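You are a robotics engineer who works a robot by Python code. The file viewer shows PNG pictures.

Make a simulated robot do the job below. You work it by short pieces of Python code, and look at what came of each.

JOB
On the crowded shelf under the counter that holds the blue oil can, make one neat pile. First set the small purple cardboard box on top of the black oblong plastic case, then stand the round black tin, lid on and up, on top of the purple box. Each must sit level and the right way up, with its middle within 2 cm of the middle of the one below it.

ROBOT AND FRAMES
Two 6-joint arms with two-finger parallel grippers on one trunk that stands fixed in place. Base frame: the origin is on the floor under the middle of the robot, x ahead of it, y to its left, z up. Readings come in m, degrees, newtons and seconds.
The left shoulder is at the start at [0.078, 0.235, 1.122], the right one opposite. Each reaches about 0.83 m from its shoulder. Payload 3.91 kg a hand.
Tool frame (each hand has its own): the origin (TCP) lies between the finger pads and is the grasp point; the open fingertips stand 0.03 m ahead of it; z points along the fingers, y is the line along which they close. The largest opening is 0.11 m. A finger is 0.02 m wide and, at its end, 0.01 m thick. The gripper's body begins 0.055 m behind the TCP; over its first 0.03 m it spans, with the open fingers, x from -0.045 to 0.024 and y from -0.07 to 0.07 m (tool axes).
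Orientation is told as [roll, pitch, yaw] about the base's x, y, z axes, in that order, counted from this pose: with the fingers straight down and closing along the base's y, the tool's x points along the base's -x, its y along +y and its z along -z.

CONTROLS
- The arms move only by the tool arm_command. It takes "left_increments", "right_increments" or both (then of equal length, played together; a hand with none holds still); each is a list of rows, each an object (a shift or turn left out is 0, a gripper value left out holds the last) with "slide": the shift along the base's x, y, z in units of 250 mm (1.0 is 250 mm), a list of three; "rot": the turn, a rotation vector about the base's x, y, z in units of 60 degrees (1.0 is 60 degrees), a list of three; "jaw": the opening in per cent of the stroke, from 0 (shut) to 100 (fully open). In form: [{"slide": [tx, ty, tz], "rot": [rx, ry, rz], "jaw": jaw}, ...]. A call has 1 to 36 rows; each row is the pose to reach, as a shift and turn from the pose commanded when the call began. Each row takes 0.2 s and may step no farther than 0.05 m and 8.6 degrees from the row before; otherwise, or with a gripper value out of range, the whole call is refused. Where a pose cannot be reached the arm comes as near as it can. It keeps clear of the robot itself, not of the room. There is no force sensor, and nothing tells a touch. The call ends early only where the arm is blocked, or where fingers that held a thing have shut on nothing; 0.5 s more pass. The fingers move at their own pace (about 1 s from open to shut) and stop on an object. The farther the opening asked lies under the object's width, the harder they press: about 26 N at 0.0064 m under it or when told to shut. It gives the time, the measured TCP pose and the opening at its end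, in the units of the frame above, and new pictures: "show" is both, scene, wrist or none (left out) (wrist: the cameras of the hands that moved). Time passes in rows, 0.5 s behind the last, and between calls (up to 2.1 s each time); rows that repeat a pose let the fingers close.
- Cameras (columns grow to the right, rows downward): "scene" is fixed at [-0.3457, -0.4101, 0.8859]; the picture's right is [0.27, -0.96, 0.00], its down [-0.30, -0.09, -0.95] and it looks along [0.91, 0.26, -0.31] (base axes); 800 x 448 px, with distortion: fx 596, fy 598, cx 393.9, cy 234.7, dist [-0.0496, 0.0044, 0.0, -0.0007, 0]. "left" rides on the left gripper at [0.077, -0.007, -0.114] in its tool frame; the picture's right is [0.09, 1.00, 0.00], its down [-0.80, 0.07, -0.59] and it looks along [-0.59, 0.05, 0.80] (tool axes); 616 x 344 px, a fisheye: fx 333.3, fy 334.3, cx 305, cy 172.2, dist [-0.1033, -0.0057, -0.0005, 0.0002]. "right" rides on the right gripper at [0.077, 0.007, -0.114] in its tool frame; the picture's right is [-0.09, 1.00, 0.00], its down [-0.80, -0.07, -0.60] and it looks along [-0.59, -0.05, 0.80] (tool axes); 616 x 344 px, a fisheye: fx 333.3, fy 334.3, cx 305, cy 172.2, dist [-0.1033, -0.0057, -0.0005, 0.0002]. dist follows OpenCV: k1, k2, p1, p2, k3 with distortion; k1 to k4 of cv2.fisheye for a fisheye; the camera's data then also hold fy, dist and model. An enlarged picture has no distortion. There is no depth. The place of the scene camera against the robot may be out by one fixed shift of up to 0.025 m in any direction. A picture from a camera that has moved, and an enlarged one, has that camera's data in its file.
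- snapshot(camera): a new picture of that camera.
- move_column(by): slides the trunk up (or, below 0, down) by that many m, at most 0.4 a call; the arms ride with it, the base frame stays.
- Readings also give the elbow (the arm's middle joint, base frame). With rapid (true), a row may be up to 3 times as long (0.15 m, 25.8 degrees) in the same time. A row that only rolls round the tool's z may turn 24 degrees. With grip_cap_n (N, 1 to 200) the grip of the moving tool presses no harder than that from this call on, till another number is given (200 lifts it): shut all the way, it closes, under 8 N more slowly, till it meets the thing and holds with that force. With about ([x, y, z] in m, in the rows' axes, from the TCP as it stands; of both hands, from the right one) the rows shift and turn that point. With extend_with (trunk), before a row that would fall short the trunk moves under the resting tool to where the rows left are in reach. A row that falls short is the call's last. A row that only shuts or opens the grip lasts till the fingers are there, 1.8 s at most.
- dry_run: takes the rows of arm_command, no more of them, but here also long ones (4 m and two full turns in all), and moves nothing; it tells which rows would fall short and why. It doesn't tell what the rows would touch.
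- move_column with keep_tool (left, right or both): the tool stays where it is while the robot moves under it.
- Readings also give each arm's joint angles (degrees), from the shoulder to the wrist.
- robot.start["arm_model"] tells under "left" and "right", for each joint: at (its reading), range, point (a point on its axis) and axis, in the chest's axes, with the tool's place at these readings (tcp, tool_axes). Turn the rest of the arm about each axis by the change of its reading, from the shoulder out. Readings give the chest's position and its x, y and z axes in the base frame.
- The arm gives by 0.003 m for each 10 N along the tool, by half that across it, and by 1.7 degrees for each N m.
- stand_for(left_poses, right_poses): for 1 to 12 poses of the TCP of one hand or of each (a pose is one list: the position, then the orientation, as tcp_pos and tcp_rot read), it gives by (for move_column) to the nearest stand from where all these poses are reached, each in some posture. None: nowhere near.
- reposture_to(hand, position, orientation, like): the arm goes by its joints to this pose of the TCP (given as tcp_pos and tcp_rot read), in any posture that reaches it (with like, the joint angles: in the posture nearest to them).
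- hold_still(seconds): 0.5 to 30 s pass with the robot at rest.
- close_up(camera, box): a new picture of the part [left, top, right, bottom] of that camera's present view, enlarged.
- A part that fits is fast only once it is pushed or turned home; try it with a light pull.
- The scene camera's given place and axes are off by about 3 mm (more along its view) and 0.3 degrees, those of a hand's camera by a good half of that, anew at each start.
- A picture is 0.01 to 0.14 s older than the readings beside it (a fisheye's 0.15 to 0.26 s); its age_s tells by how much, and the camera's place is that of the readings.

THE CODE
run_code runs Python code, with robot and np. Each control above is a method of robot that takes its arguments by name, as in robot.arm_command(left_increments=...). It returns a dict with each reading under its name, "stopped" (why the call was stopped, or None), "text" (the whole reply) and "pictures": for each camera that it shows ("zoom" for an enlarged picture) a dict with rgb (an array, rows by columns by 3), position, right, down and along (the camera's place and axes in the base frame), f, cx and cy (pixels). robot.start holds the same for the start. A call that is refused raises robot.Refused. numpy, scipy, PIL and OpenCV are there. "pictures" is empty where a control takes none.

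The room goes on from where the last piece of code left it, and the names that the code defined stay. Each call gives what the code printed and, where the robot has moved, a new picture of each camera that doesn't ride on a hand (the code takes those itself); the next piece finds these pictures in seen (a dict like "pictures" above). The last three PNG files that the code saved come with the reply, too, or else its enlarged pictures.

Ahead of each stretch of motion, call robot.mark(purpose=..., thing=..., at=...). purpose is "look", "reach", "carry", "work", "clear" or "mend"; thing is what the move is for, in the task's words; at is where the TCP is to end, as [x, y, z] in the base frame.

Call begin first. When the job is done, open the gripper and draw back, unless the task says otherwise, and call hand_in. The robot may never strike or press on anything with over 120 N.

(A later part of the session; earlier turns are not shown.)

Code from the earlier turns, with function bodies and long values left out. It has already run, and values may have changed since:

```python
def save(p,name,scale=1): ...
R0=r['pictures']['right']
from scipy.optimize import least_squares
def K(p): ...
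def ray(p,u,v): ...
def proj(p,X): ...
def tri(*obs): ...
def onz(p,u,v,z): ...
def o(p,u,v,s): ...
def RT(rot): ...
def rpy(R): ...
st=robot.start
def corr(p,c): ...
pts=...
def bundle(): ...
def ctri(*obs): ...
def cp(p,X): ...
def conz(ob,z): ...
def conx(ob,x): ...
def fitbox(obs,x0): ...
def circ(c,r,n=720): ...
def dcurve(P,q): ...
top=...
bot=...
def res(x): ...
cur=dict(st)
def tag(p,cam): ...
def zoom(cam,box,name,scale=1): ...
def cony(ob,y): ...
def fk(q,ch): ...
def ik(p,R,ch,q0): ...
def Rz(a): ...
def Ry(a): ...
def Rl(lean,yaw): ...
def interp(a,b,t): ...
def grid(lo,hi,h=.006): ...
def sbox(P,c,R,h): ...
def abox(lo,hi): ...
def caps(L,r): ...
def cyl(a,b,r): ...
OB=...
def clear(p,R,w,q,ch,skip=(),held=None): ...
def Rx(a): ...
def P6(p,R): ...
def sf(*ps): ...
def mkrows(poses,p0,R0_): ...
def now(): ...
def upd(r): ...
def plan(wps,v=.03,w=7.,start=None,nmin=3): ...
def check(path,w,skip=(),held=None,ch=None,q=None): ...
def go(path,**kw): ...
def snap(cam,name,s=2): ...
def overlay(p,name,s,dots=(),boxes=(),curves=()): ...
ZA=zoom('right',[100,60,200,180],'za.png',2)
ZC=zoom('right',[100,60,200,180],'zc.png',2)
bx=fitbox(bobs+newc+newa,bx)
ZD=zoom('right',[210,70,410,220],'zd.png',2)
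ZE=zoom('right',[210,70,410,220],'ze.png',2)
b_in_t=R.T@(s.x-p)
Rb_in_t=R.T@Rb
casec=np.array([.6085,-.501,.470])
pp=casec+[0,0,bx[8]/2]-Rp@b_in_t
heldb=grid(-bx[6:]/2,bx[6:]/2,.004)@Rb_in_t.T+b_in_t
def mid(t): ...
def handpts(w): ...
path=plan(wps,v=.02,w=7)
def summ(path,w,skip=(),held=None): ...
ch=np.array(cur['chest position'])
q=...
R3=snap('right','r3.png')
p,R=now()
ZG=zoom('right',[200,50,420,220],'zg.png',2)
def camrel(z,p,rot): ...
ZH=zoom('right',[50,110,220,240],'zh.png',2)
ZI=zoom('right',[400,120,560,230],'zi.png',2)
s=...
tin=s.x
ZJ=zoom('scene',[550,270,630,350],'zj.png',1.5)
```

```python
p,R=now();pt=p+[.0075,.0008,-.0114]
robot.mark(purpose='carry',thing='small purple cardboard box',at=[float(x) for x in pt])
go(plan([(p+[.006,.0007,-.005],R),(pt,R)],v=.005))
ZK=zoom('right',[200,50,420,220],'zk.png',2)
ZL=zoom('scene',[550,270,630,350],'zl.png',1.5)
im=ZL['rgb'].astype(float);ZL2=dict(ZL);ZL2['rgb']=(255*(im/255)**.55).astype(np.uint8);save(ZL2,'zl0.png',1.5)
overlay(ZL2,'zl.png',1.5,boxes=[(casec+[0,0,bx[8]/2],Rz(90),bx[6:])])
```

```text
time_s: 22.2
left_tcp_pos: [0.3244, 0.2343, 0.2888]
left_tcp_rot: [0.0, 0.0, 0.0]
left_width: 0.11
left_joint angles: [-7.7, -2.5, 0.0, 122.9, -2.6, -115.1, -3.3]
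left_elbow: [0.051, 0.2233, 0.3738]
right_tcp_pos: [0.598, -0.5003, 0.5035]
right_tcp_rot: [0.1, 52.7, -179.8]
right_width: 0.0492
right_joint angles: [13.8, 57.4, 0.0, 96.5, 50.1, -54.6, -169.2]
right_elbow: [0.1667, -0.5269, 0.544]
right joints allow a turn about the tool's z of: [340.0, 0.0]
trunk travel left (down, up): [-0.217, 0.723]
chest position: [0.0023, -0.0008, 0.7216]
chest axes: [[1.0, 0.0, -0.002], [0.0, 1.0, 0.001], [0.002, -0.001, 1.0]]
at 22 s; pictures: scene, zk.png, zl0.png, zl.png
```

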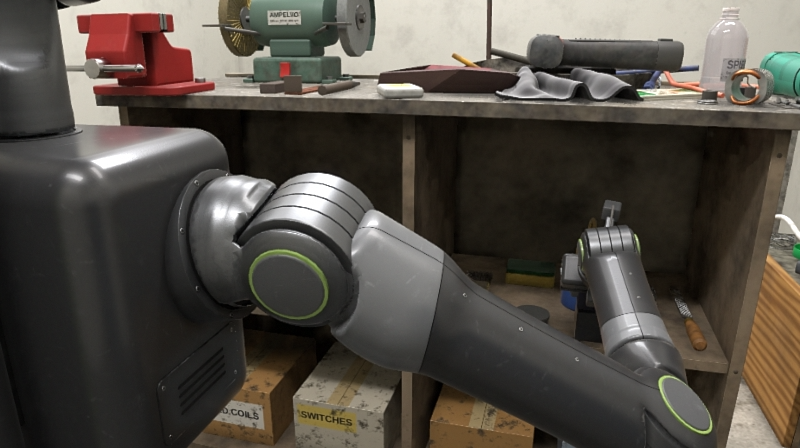

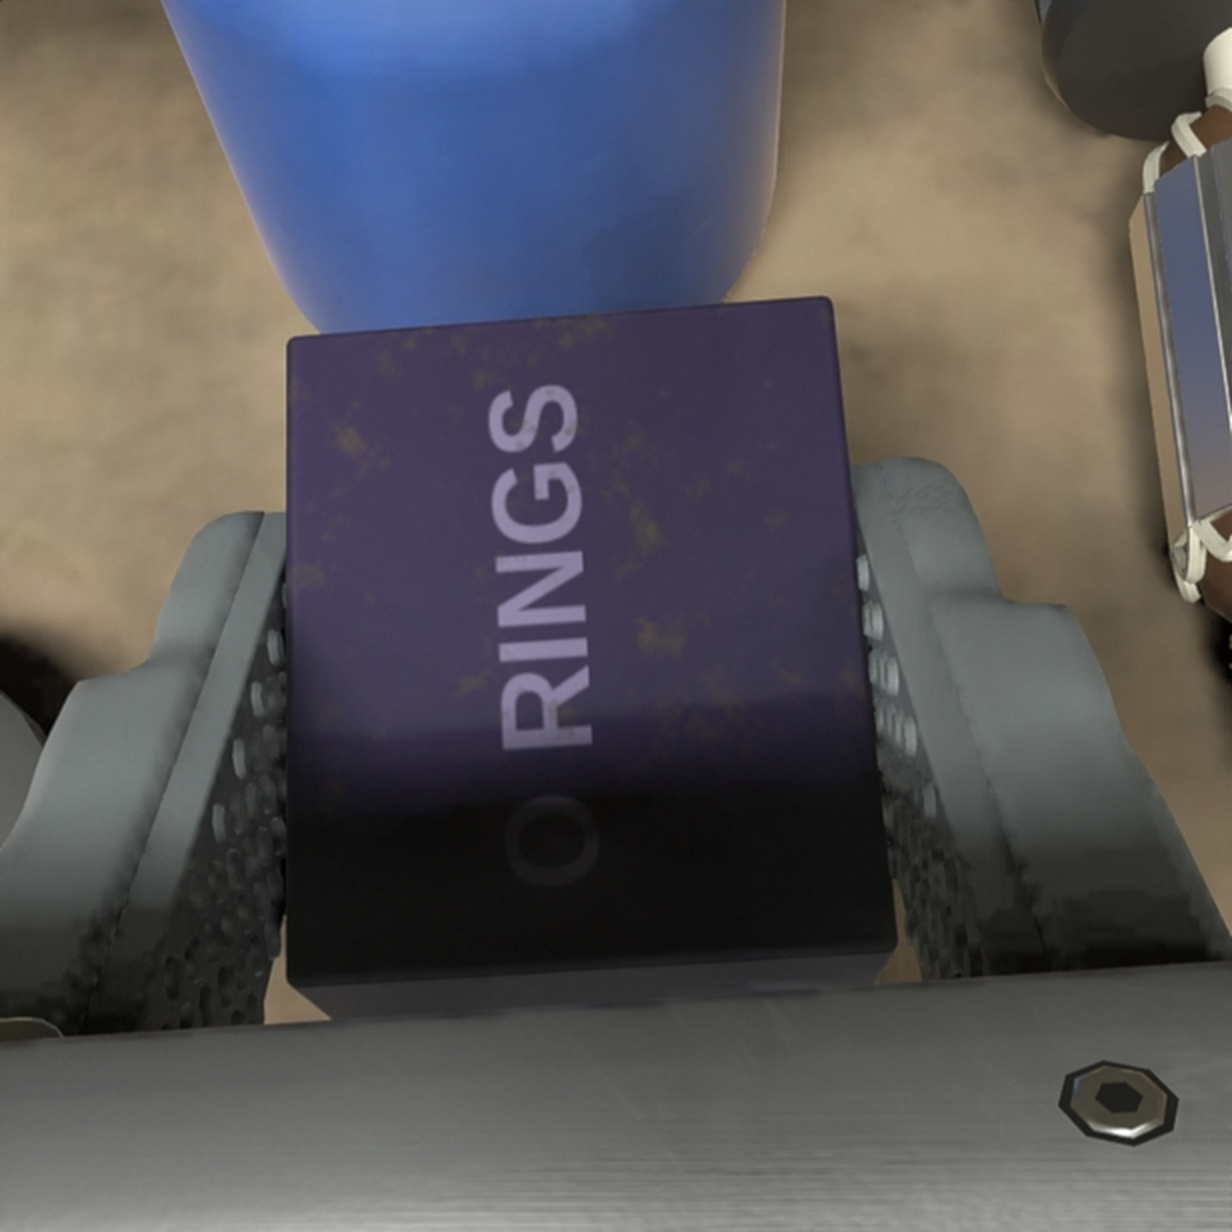

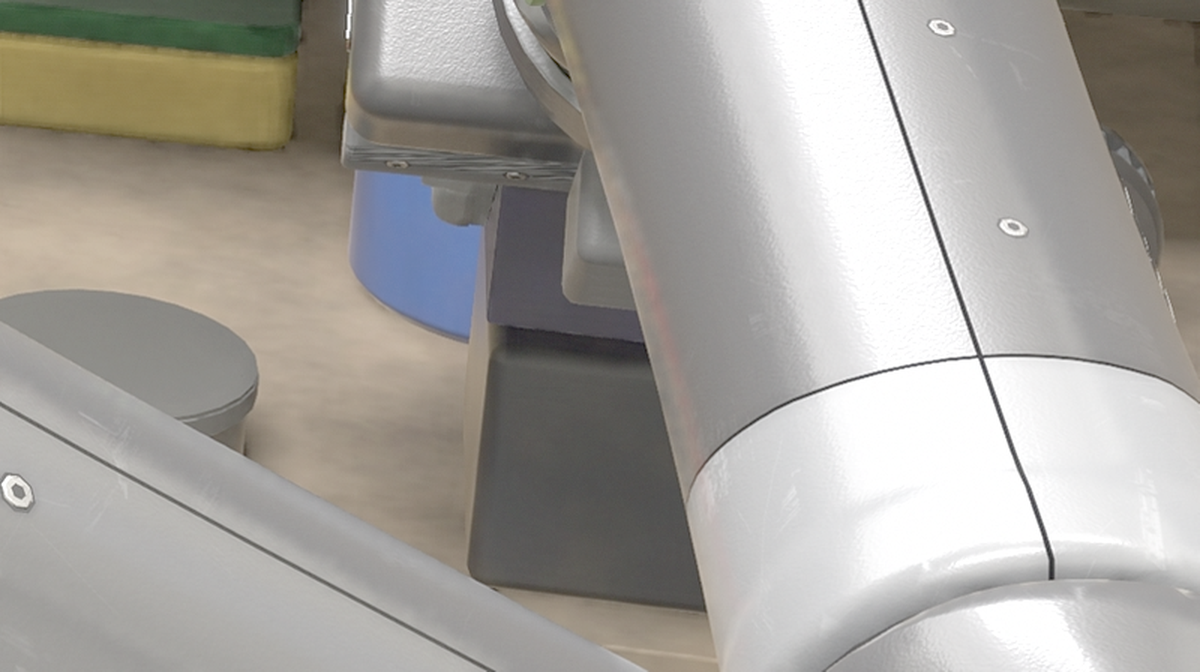

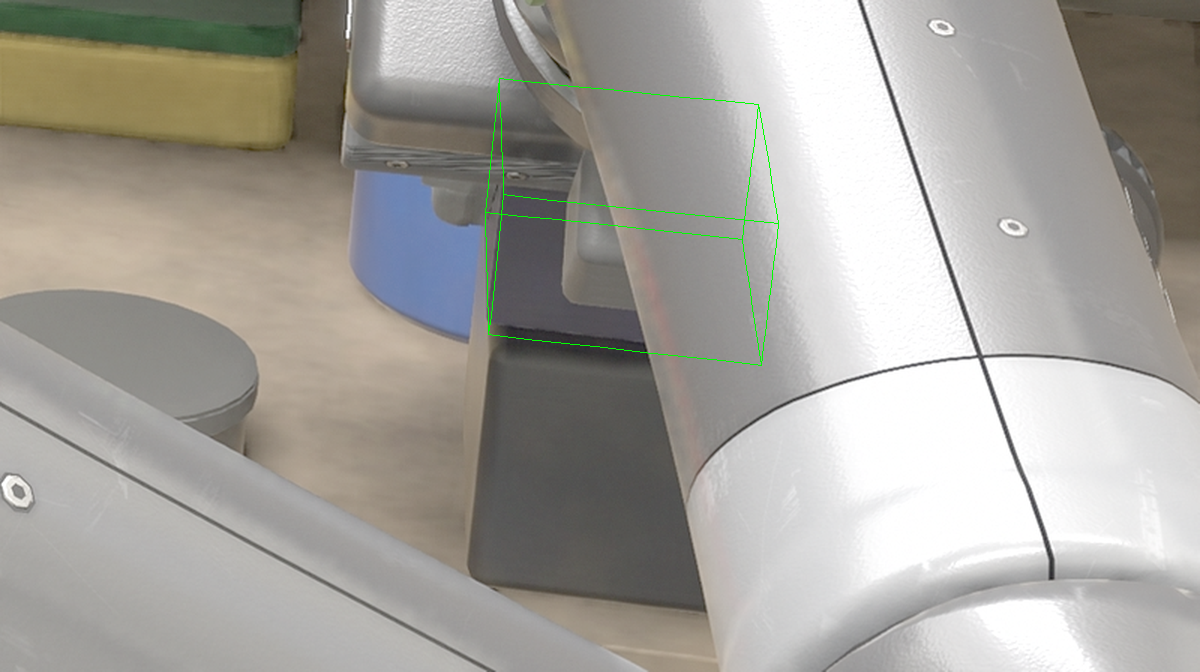

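```python
p,R=now()
boxc=np.array([.6085,-.501,.4715+bx[8]/2])
OB['box']=lambda P:sbox(P,boxc,Rz(90),bx[6:]/2)
Rt_=Rl(55,-7)@Rz(180);fw=Rz(-7)@[1,0,0]
ptin=np.array([tin[0],tin[1]+.001,.4503])-.015*fw
p1=p+[0,0,.0012]
ax=Rt_[:,2]
wps=[(p1+[-.05,0,.036],R),(np.array([.543,-.455,.535]),interp((p,R),(p,Rt_),.5)[1]),(ptin+[-.042,.005,.052],Rt_),(ptin+[-.022,.003,.028],Rt_)]
path=plan(wps,v=.02,start=(p1,R))
check(path+[(ptin,Rt_)],.082)
print(robot.dry_run(right_increments=mkrows(path+[(ptin,Rt_)],*now()))['text'])
```

```text
[ 0.593 -0.5    0.509] [  13.   58.    0.   97.   51.  -55. -169.] 0.0 [(0.015, 'fing', 'box'), (0.019, 'fing', 'case'), (0.043, 'fing', 'tin')]
[ 0.579 -0.5    0.52 ] [  11.   62.    0.  100.   53.  -54. -166.] 0.0 [(0.015, 'fing', 'box'), (0.028, 'fing', 'case'), (0.05, 'body', 'spout')]
[ 0.56  -0.5    0.534] [   7.   68.    0.  104.   55.  -52. -161.] 0.0 [(0.017, 'fing', 'box'), (0.04, 'fing', 'case'), (0.064, 'body', 'spout')]
[ 0.549 -0.5    0.541] [   5.   71.    0.  106.   56.  -50. -158.] 0.0 [(0.024, 'fing', 'box'), (0.047, 'fing', 'case'), (0.068, 'cam', 'top')]
[ 0.545 -0.49   0.54 ] [   4.   70.    0.  109.   52.  -51. -154.] 0.0 [(0.021, 'fing', 'box'), (0.044, 'fing', 'case'), (0.071, 'cam', 'top')]
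[ 0.543 -0.463  0.536] [   6.   65.    0.  114.   44.  -57. -149.] 0.0 [(0.021, 'fing', 'box'), (0.041, 'fing', 'case'), (0.069, 'fing', 'spout')]
[ 0.543 -0.441  0.531] [   8.   60.    0.  117.   38.  -63. -147.] 0.0 [(0.019, 'fing', 'box'), (0.037, 'fing', 'case'), (0.065, 'fing', 'tin')]
[ 0.545 -0.417  0.522] [   9.   52.    0.  119.   31.  -69. -148.] 0.0 [(0.015, 'fing', 'box'), (0.029, 'fing', 'case'), (0.057, 'fing', 'tin')]
[ 0.549 -0.399  0.51 ] [  10.   46.    0.  120.   26.  -72. -150.] 0.0 [(0.023, 'fing', 'box'), (0.029, 'fing', 'case'), (0.05, 'fing', 'tin')]
[ 0.554 -0.396  0.498] [  10.   43.    0.  118.   24.  -71. -151.] 0.0 [(0.026, 'fing', 'box'), (0.028, 'fing', 'case'), (0.038, 'fing', 'tin')]
[ 0.563 -0.396  0.487] [  11.   41.    0.  116.   23.  -70. -153.] 0.0 [(0.025, 'fing', 'box'), (0.026, 'fing', 'tin'), (0.027, 'fing', 'case')]
[ 0.569 -0.397  0.481] [  11.   40.    0.  114.   22.  -69. -155.] 0.0 [(0.019, 'fing', 'tin'), (0.022, 'fing', 'box'), (0.025, 'fing', 'case')]
[ 0.572 -0.398  0.478] [  11.   39.    0.  113.   22.  -68. -155.] 0.0 [(0.017, 'fing', 'tin'), (0.022, 'fing', 'box'), (0.023, 'fing', 'case')]
[ 0.594 -0.401  0.45 ] [  13.   35.    0.  106.   20.  -63. -159.] 0.0 [(0.005, 'fing', 'shelf'), (0.009, 'fing', 'tin'), (0.019, 'fing', 'case')]
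every row is in reach
at 22 s; pictures: scene
```

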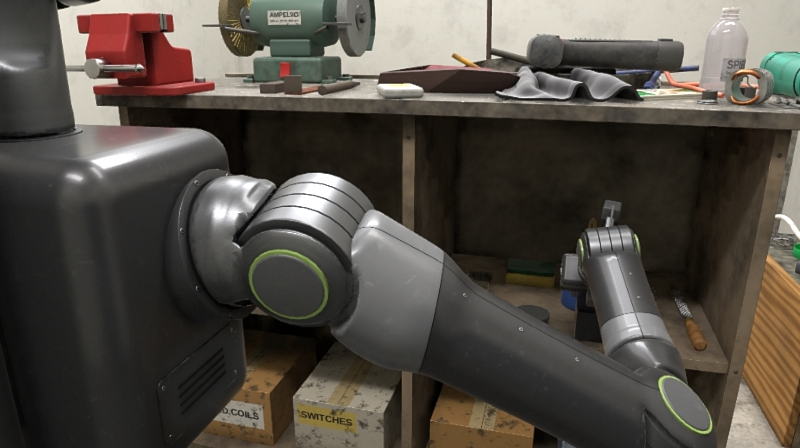

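```python
def goc(path,base,**kw):
    r=upd(robot.arm_command(right_increments=mkrows(path,*base),**kw));print(r['text']);return r
robot.mark(purpose='clear',thing='small purple cardboard box',at=[float(x) for x in path[3][0]])
p1=pt+[0,0,.0015]
r=goc([(p1,R,.082),(p1,R,.082),(p1,R,.082)]+plan([(path[3][0],R)],v=.018,start=(p1,R)),(pt,R))
ZM=zoom('right',[200,50,420,220],'zm.png',2)
overlay(ZM,'zm.png',2,boxes=[(boxc,Rz(90),bx[6:]),(casec-[0,0,.024],np.eye(3),np.array([.079,.049,.05]))])
if not r['stopped'] and r['right_width']>.078:
    robot.mark(purpose='reach',thing='round black tin',at=[float(x) for x in ptin])
    base=(path[3][0],R)
    path2=plan(wps[1:],v=.02,start=base);m=summ(path2,.082)
    if m['box']>.012:
        goc(path2,base)
        R4=snap('right','r4.png')
        ZN=zoom('right',[200,50,420,220],'zn.png',2)
        overlay(ZN,'zn.png',2,curves=[circ(tin[:3],tin[3])])
```

```text
time_s: 24.2
left_tcp_pos: [0.3244, 0.2342, 0.2886]
left_tcp_rot: [0.0, 0.0, 0.0]
left_width: 0.11
left_joint angles: [-7.7, -2.4, 0.0, 122.8, -2.6, -115.1, -3.3]
left_elbow: [0.051, 0.2233, 0.3738]
right_tcp_pos: [0.5493, -0.4992, 0.5393]
right_tcp_rot: [0.0, 52.7, -179.8]
right_width: 0.0821
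right_joint angles: [4.9, 71.3, 0.0, 106.9, 55.0, -49.8, -157.2]
right_elbow: [0.116, -0.5637, 0.6132]
right joints allow a turn about the tool's z of: [330.0, -10.0]
trunk travel left (down, up): [-0.217, 0.723]
chest position: [0.0025, -0.0012, 0.7214]
chest axes: [[1.0, 0.0001, -0.0024], [-0.0001, 1.0, 0.0017], [0.0024, -0.0017, 1.0]]
10 {'box': 0.015, 'case': 0.023, 'top': 0.069, 'spout': 0.069, 'tin': 0.017, 'rot1': 0.084, 'shelf': 0.033, 'rot2': 0.096, 'can': 0.088, 'file': 0.133, 'wall': 0.138, 'rot3': 0.138, 'brush': 0.03, 'div': 0.108} [  11.   39.    0.  113.   22.  -68. -155.]
time_s: 26.7
left_tcp_pos: [0.3245, 0.2341, 0.2886]
left_tcp_rot: [0.0, 0.0, 0.0]
left_width: 0.11
left_joint angles: [-7.7, -2.5, 0.0, 122.9, -2.7, -115.1, -3.4]
left_elbow: [0.051, 0.2233, 0.3738]
right_tcp_pos: [0.5711, -0.3981, 0.4768]
right_tcp_rot: [-0.1, 54.9, 172.8]
right_width: 0.0821
right_joint angles: [11.3, 39.3, 0.0, 113.8, 21.9, -68.5, -154.6]
right_elbow: [0.1634, -0.4548, 0.4603]
right joints allow a turn about the tool's z of: [320.0, -10.0]
trunk travel left (down, up): [-0.217, 0.723]
chest position: [0.0026, -0.0008, 0.7214]
chest axes: [[1.0, 0.0, -0.0025], [0.0, 1.0, 0.0011], [0.0025, -0.0011, 1.0]]
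at 27 s; pictures: scene, zm.png, r4.png, zn.png
```

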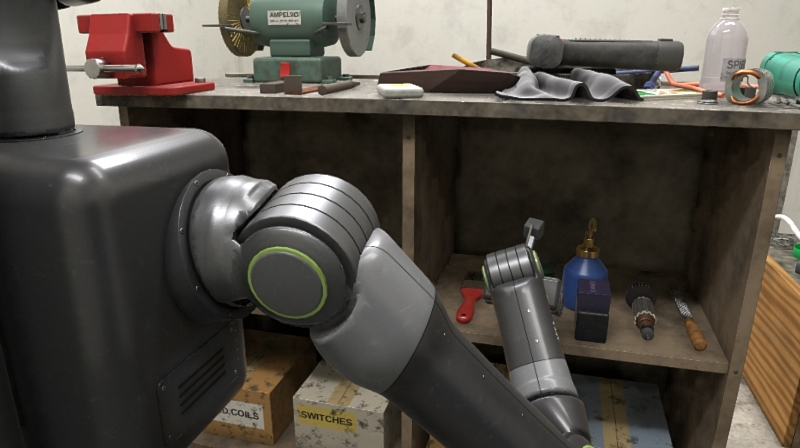

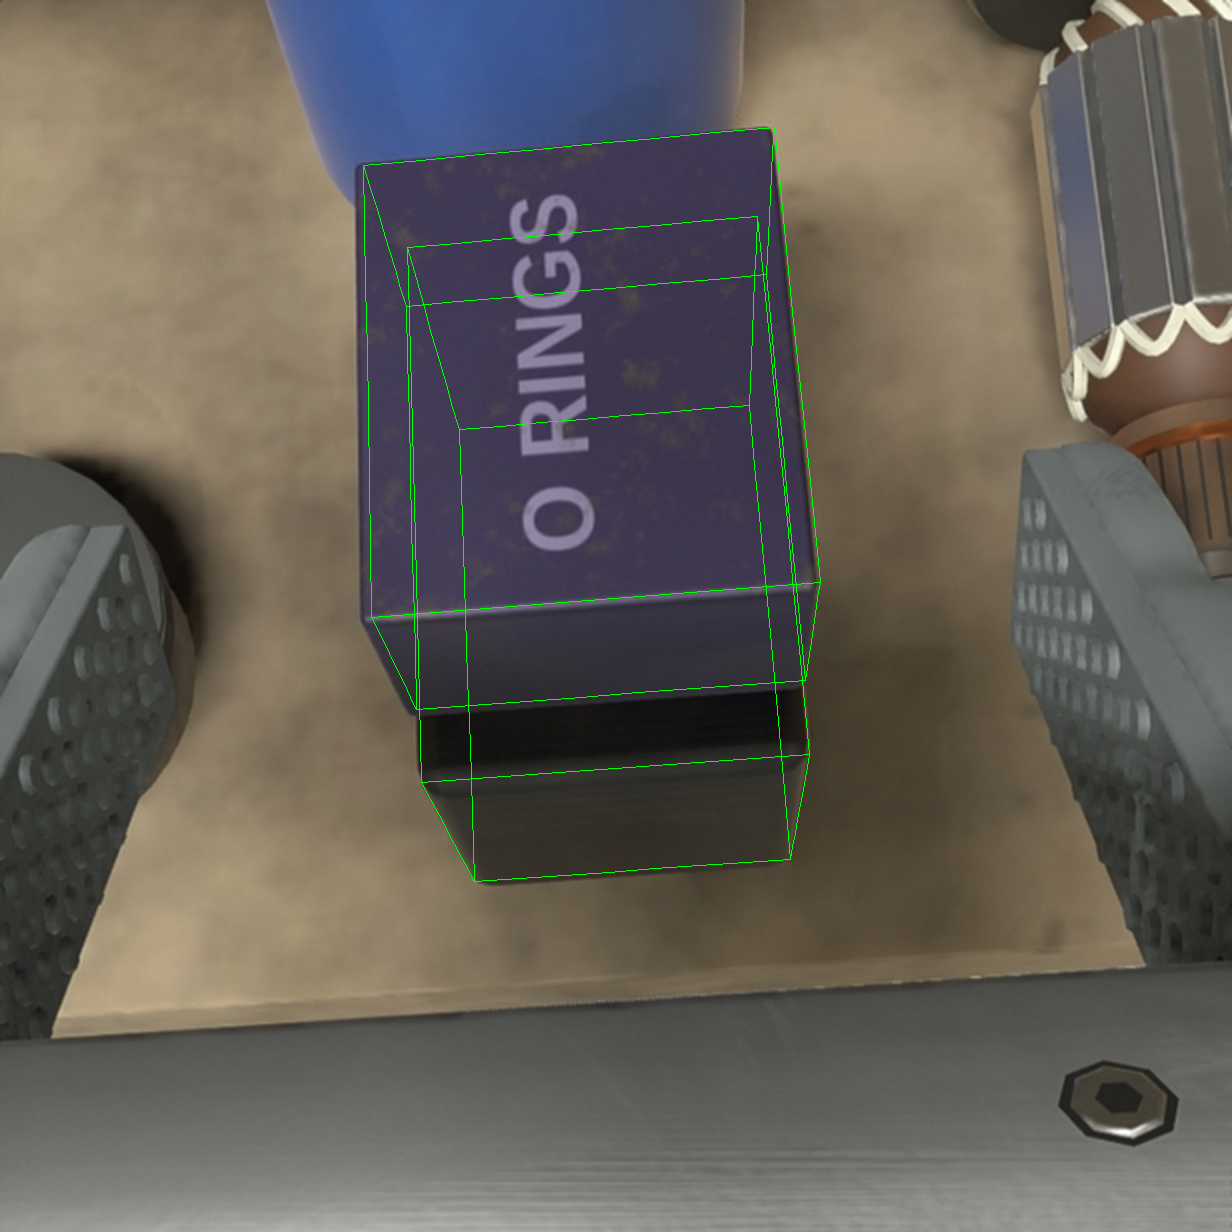

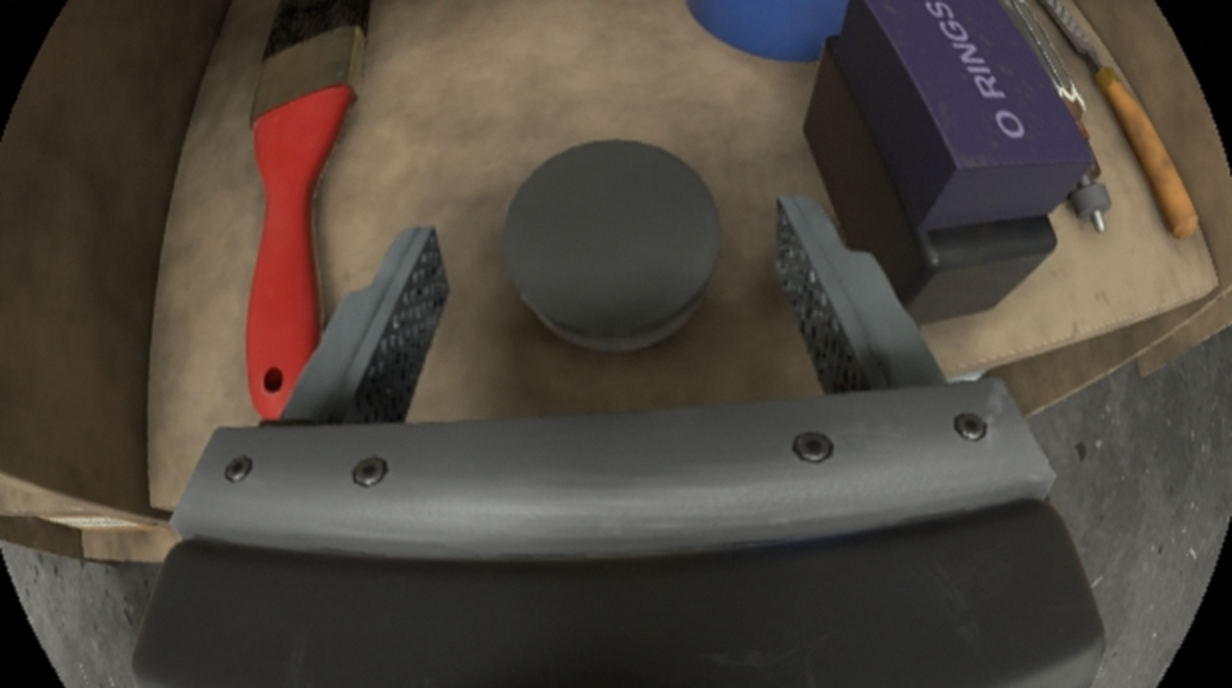

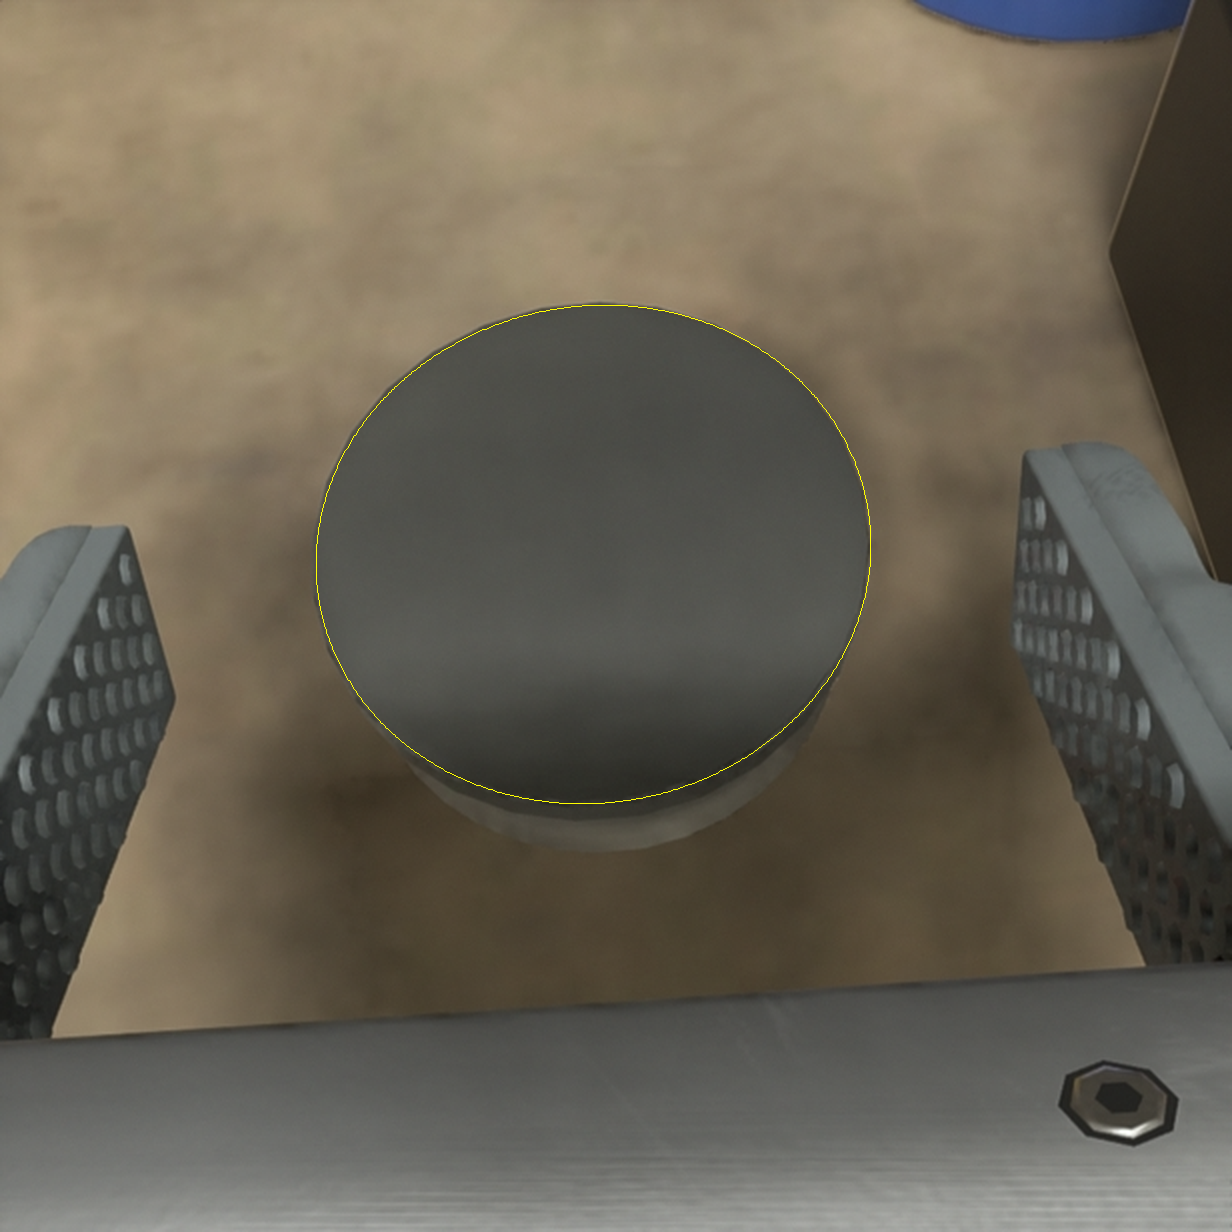

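```python
ZS=zoom('scene',[550,270,630,350],'zs.png',1.5);ZS2=dict(ZS);ZS2['rgb']=(255*(ZS['rgb']/255.)**.6).astype(np.uint8)
overlay(ZS2,'zs.png',1.5,boxes=[(boxc,Rz(90),bx[6:])])
base=(np.array([.5713,-.398,.4772]),Rt_)
ptin=np.array([tin[0],tin[1]+.0004,.4497])-.015*fw
robot.mark(purpose='reach',thing='round black tin',at=[float(x) for x in ptin])
path=plan([(ptin,Rt_)],v=.01,start=base)
goc(path+[(ptin,Rt_,0.)],base,grip_cap_n=16)
ZO=zoom('right',[200,50,420,220],'zo.png',2)
overlay(ZO,'zo.png',2,curves=[circ(tin[:3],tin[3])])
camrel(ZO,cur['right_tcp_pos'],cur['right_tcp_rot'])
```

```text
time_s: 29.2
left_tcp_pos: [0.3245, 0.2341, 0.2886]
left_tcp_rot: [0.0, 0.0, 0.0]
left_width: 0.11
left_joint angles: [-7.7, -2.5, 0.0, 122.9, -2.7, -115.2, -3.4]
left_elbow: [0.0502, 0.2208, 0.3725]
right_tcp_pos: [0.5935, -0.4017, 0.4485]
right_tcp_rot: [-0.1, 55.1, 172.9]
right_width: 0.061
right_joint angles: [12.6, 35.3, 0.0, 106.8, 19.9, -63.5, -158.8]
right_elbow: [0.175, -0.4345, 0.4486]
right joints allow a turn about the tool's z of: [330.0, -10.0]
trunk travel left (down, up): [-0.217, 0.723]
chest position: [0.0027, -0.0008, 0.7214]
chest axes: [[1.0, 0.0, -0.0027], [0.0, 1.0, 0.0011], [0.0027, -0.0011, 1.0]]
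[ 0.0772  0.0059 -0.1156] [-0.59   -0.0523  0.8057] [-8.91e-02  9.96e-01 -6.00e-04] 829.1 292.1 416.2
at 29 s; pictures: scene, zs.png, zo.png
```

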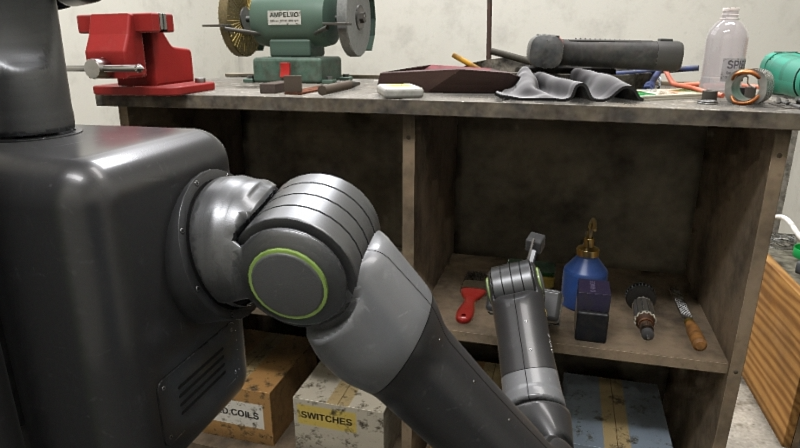

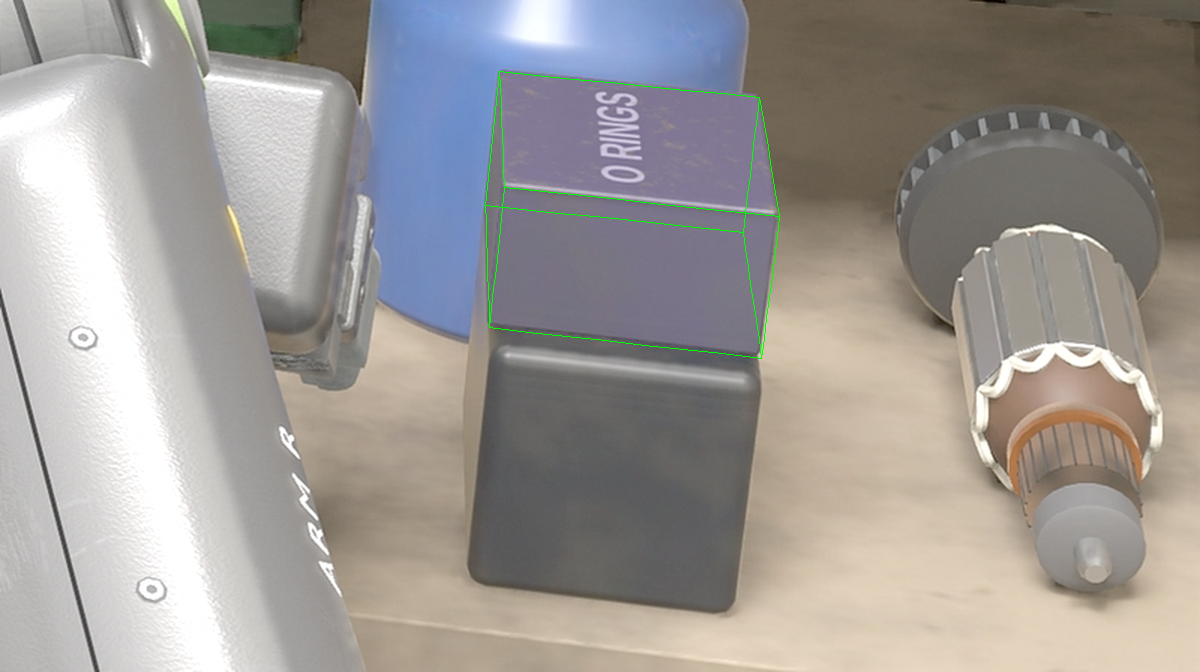

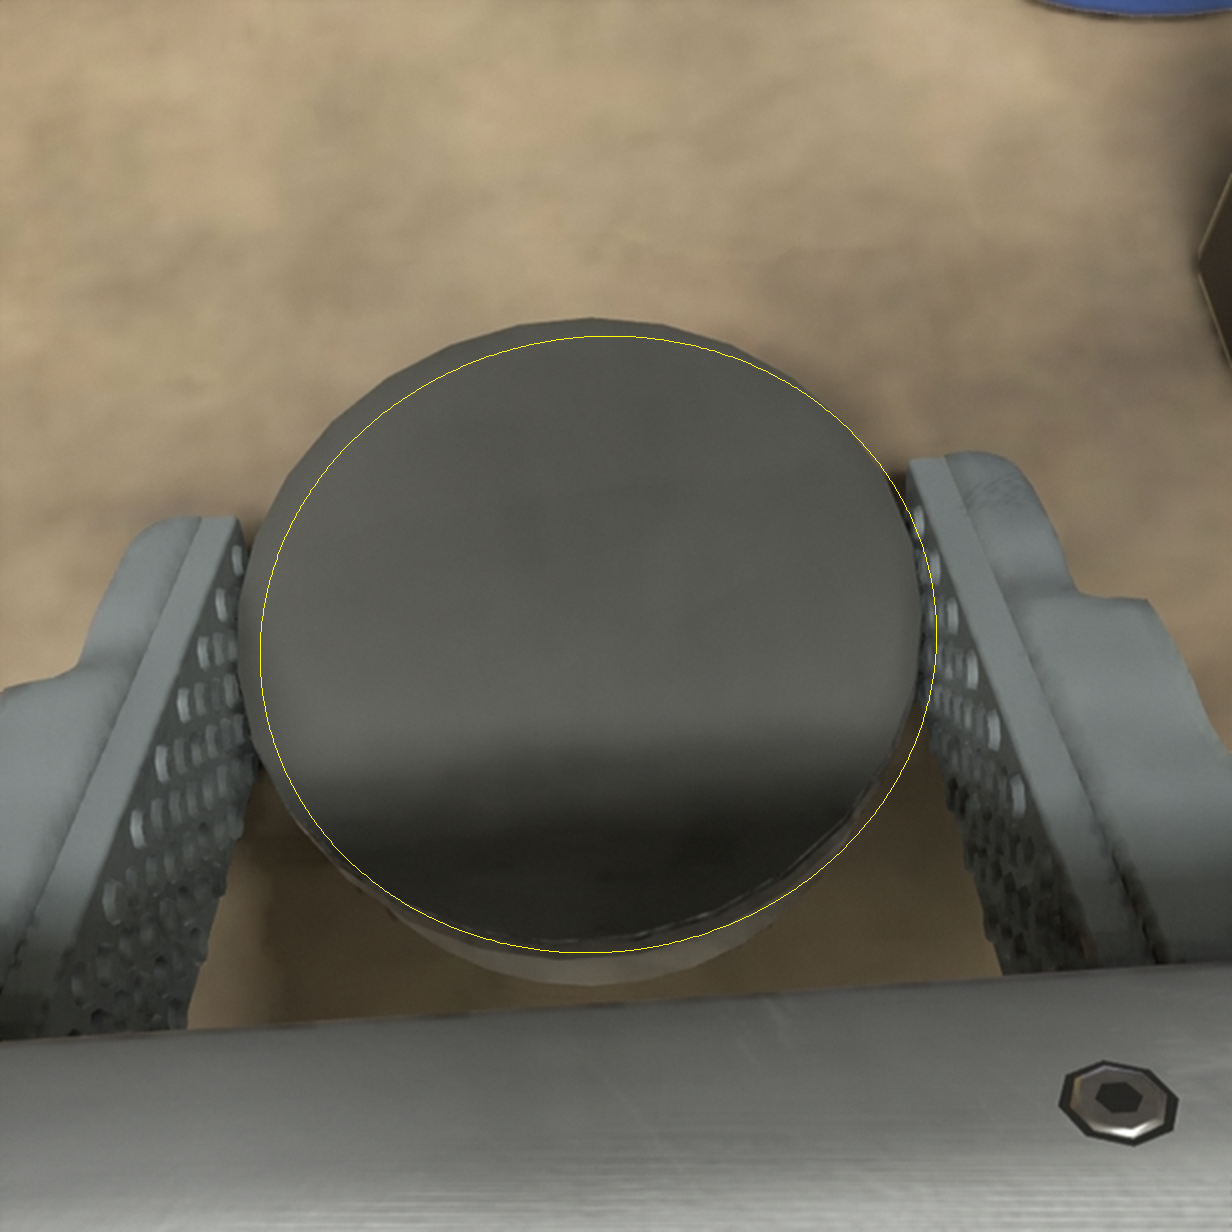

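```python
pfin=ptin+[-.0003,-.0977,.0808]
robot.mark(purpose='carry',thing='round black tin',at=[float(x) for x in pfin])
pl=ptin+[-.004,0,.03]
goc(plan([(pl,Rt_)],v=.012,start=(ptin,Rt_)),(ptin,Rt_))
ZP=zoom('right',[200,50,420,220],'zp.png',2)
heldt=(np.vstack([circ([tin[0],tin[1],z],.0306,40) for z in(.4203,.43,.4422)]+[circ([tin[0],tin[1],.4203],.015,20)])-ptin)@Rt_
path=plan([(ptin+[-.01,-.005,.080],Rt_),(ptin+[-.01,-.04,.098],Rt_),(pfin+[-.004,.012,.015],Rt_),(pfin+[0,0,.008],Rt_)],v=.018,start=(pl,Rt_))
summ(path,.061,('tin',),heldt)
print(robot.dry_run(right_increments=mkrows(path+[(pfin,Rt_)],pl,Rt_))['text'])
```

```text
time_s: 30.3
left_tcp_pos: [0.3245, 0.2342, 0.2886]
left_tcp_rot: [0.0, 0.0, 0.0]
left_width: 0.11
left_joint angles: [-7.7, -2.5, 0.0, 122.9, -2.7, -115.1, -3.4]
left_elbow: [0.0537, 0.2205, 0.3723]
right_tcp_pos: [0.5901, -0.4004, 0.4805]
right_tcp_rot: [-0.1, 55.2, 172.9]
right_width: 0.0615
right_joint angles: [14.1, 38.4, 0.0, 110.4, 22.0, -67.8, -156.4]
right_elbow: [0.1805, -0.4514, 0.461]
right joints allow a turn about the tool's z of: [320.0, -10.0]
trunk travel left (down, up): [-0.217, 0.723]
chest position: [0.0027, -0.0007, 0.7215]
chest axes: [[1.0, 0.0, -0.0026], [0.0, 1.0, 0.001], [0.0026, -0.001, 1.0]]
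11 {'box': 0.008, 'case': 0.031, 'shelf': 0.035, 'brush': 0.046, 'can': 0.039, 'spout': 0.032, 'div': 0.109, 'top': 0.059, 'rot2': 0.074, 'rot1': 0.079, 'rot3': 0.094, 'file': 0.136, 'wall': 0.137} [  15.   59.    0.  102.   42.  -59. -156.]
every row is in reach
at 32 s; pictures: scene, zp.png
```

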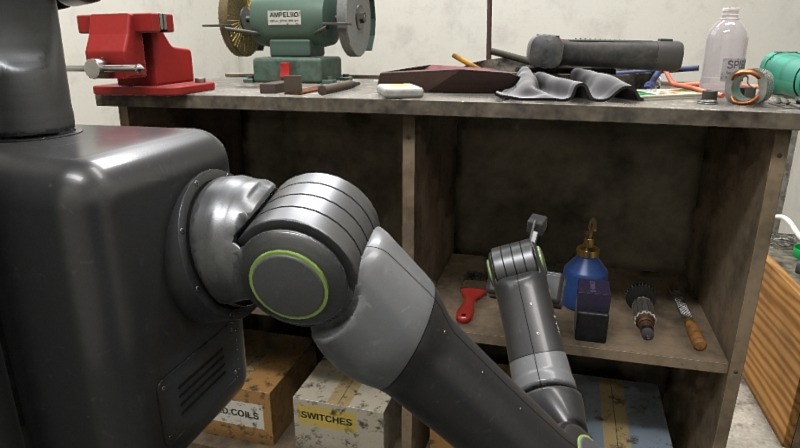

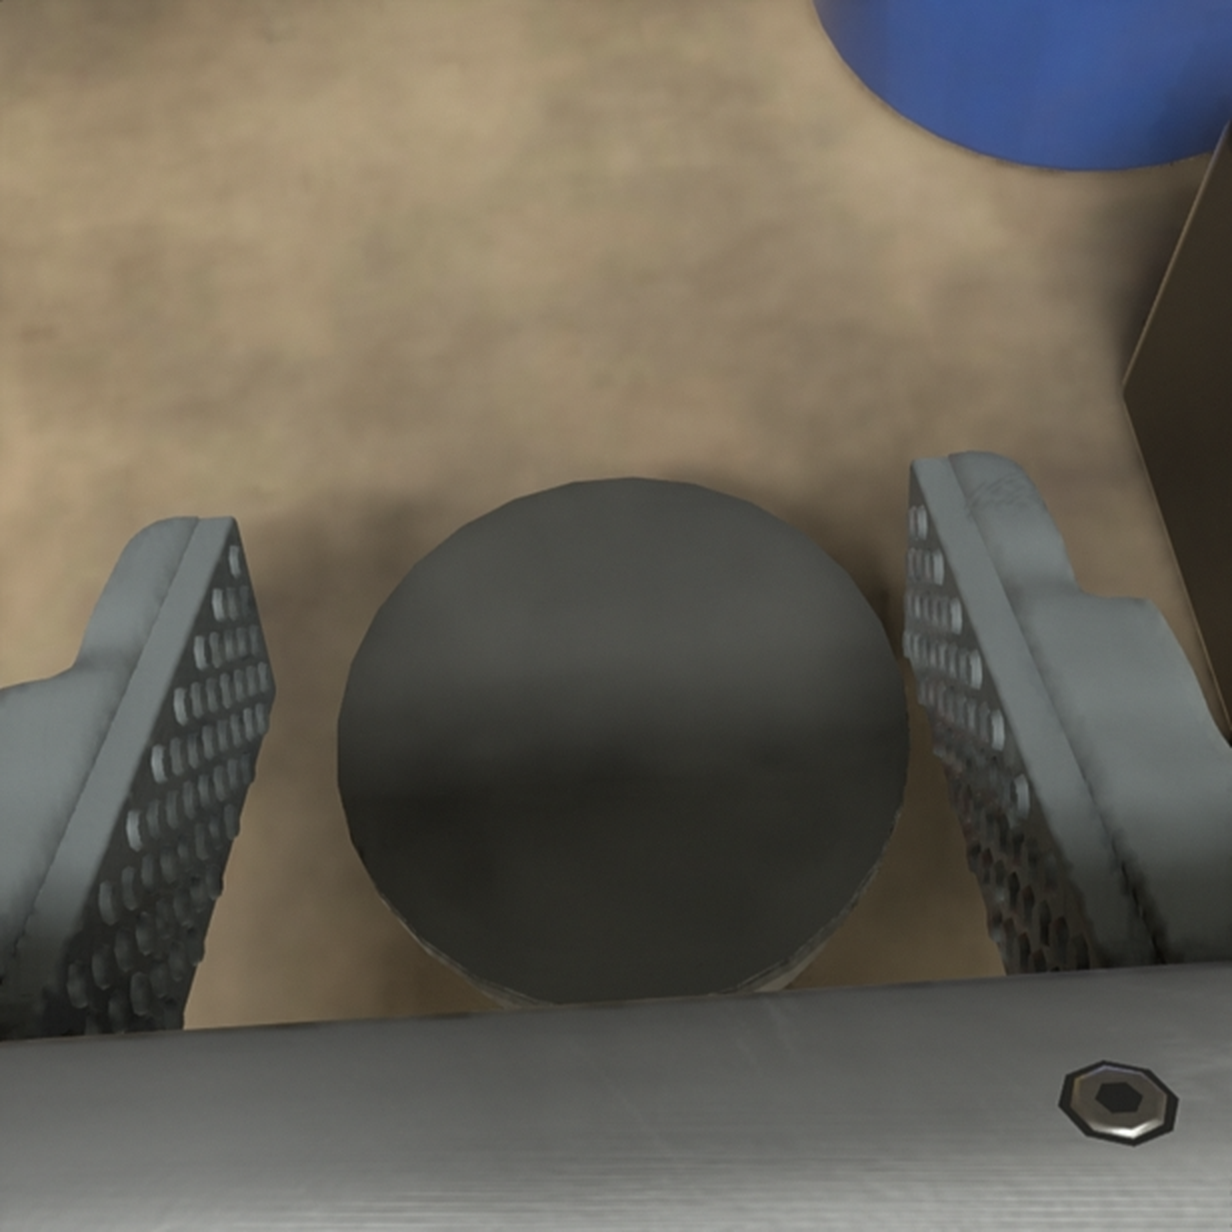

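```python
r=robot.snapshot(camera='right');print({k:v for k,v in r.items() if k!='pictures'})
ZQ=zoom('right',[200,50,420,220],'zq.png',2)
overlay(ZQ,'zq.png',2,curves=[circ(tin[:3],tin[3])])
camrel(ZQ,cur['right_tcp_pos'],cur['right_tcp_rot'])
```

```text
{'stopped': None, 'text': 'taken', 'taken': ''}
[ 0.0758  0.0076 -0.1154] [-0.5923 -0.0551  0.8039] [-0.0899  0.996   0.0021] 829.1 292.1 416.2
at 33 s; pictures: zq.png
```

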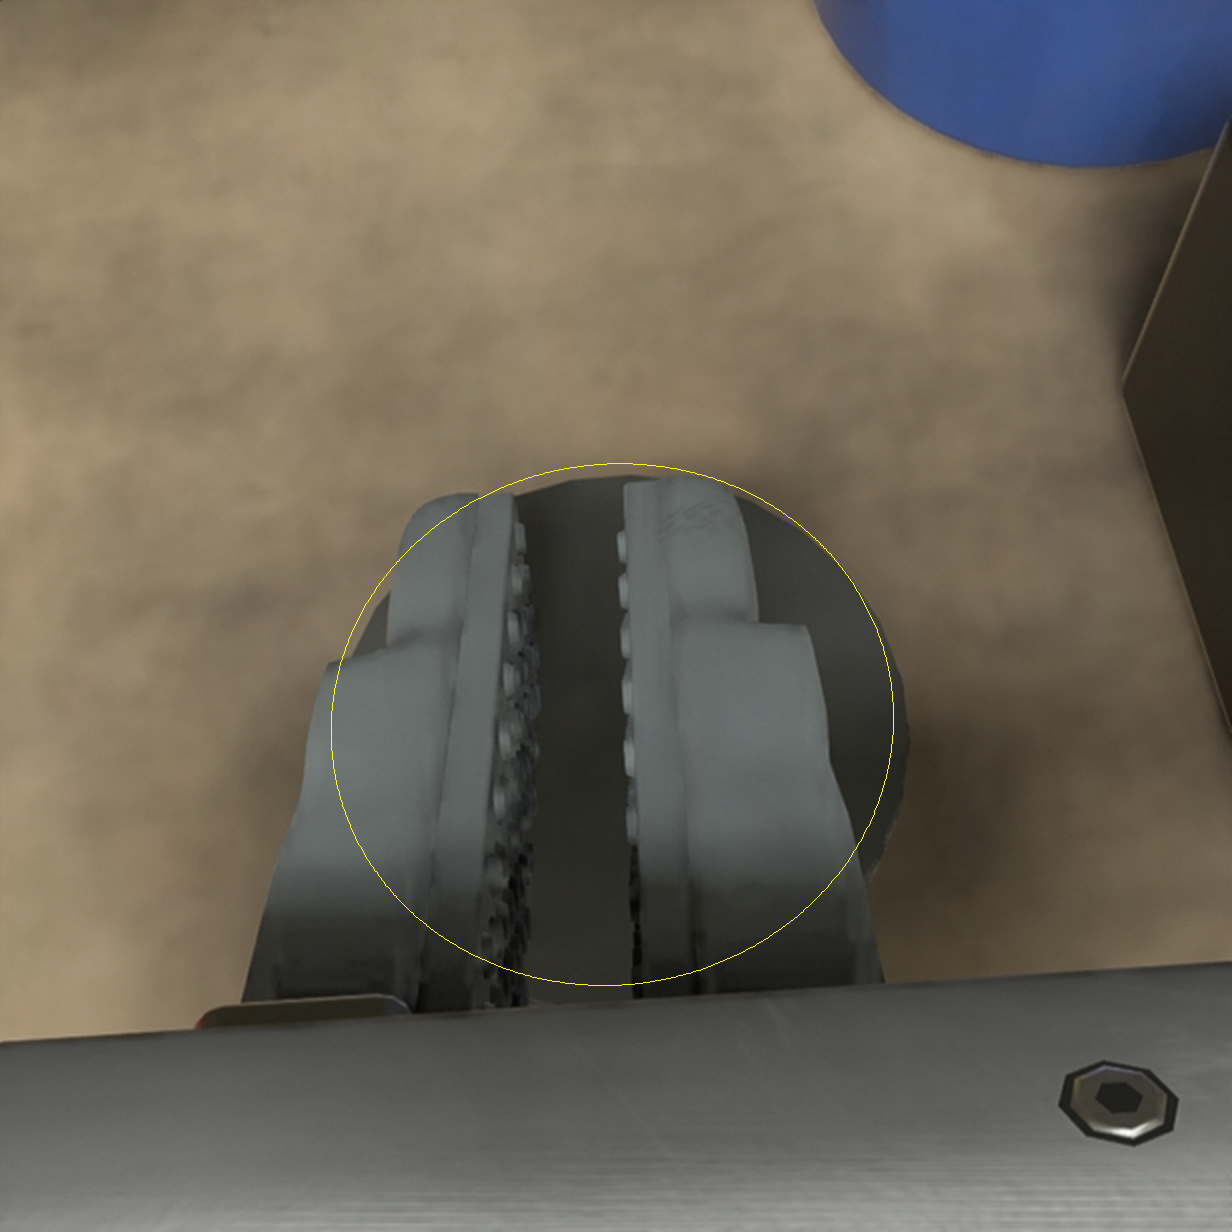

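```python
ptin2=ptin+[0,-.001,-.0005]
robot.mark(purpose='mend',thing='round black tin',at=[float(x) for x in ptin2])
r=goc([(pl,Rt_,.082)],(pl,Rt_),grip_cap_n=200)
if r['right_width']>.078:
    path=plan([(ptin2,Rt_)],v=.01,start=(pl,Rt_))
    goc(path+[(ptin2,Rt_,0.),(ptin2,Rt_,0.)],(pl,Rt_))
    ZO=zoom('right',[200,50,420,220],'zo.png',2)
    overlay(ZO,'zo.png',2,curves=[circ(tin[:3],tin[3])])
    camrel(ZO,cur['right_tcp_pos'],cur['right_tcp_rot'])
```

```text
time_s: 33.9
left_tcp_pos: [0.3245, 0.2341, 0.2886]
left_tcp_rot: [0.0, 0.0, 0.0]
left_width: 0.11
left_joint angles: [-7.7, -2.5, 0.0, 122.9, -2.7, -115.2, -3.4]
left_elbow: [0.0537, 0.2205, 0.3723]
right_tcp_pos: [0.5896, -0.4004, 0.4804]
right_tcp_rot: [-0.1, 55.2, 172.9]
right_width: 0.082
right_joint angles: [14.0, 38.4, 0.0, 110.5, 22.0, -67.9, -156.4]
right_elbow: [0.1805, -0.4514, 0.461]
right joints allow a turn about the tool's z of: [320.0, -10.0]
trunk travel left (down, up): [-0.217, 0.723]
chest position: [0.0027, -0.0008, 0.7214]
chest axes: [[1.0, 0.0, -0.0026], [0.0, 1.0, 0.0011], [0.0026, -0.0011, 1.0]]
time_s: 36.4
left_tcp_pos: [0.3245, 0.2341, 0.2887]
left_tcp_rot: [0.0, 0.0, 0.0]
left_width: 0.11
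left_joint angles: [-7.7, -2.5, 0.0, 122.9, -2.7, -115.2, -3.4]
left_elbow: [0.0537, 0.2205, 0.3723]
right_tcp_pos: [0.5946, -0.4018, 0.4503]
right_tcp_rot: [-0.3, 55.0, 172.7]
right_width: 0.0604
right_joint angles: [12.7, 35.6, 0.0, 106.7, 20.4, -63.6, -158.8]
right_elbow: [0.1765, -0.4375, 0.4492]
right joints allow a turn about the tool's z of: [330.0, -10.0]
trunk travel left (down, up): [-0.217, 0.723]
chest position: [0.0027, -0.0008, 0.7214]
chest axes: [[1.0, 0.0, -0.0027], [0.0, 1.0, 0.0011], [0.0027, -0.0011, 1.0]]
[ 0.0741  0.0082 -0.1138] [-0.5932 -0.0531  0.8033] [-8.850e-02  9.961e-01  6.000e-04] 829.1 292.1 416.2
at 36 s; pictures: scene, zo.png
```

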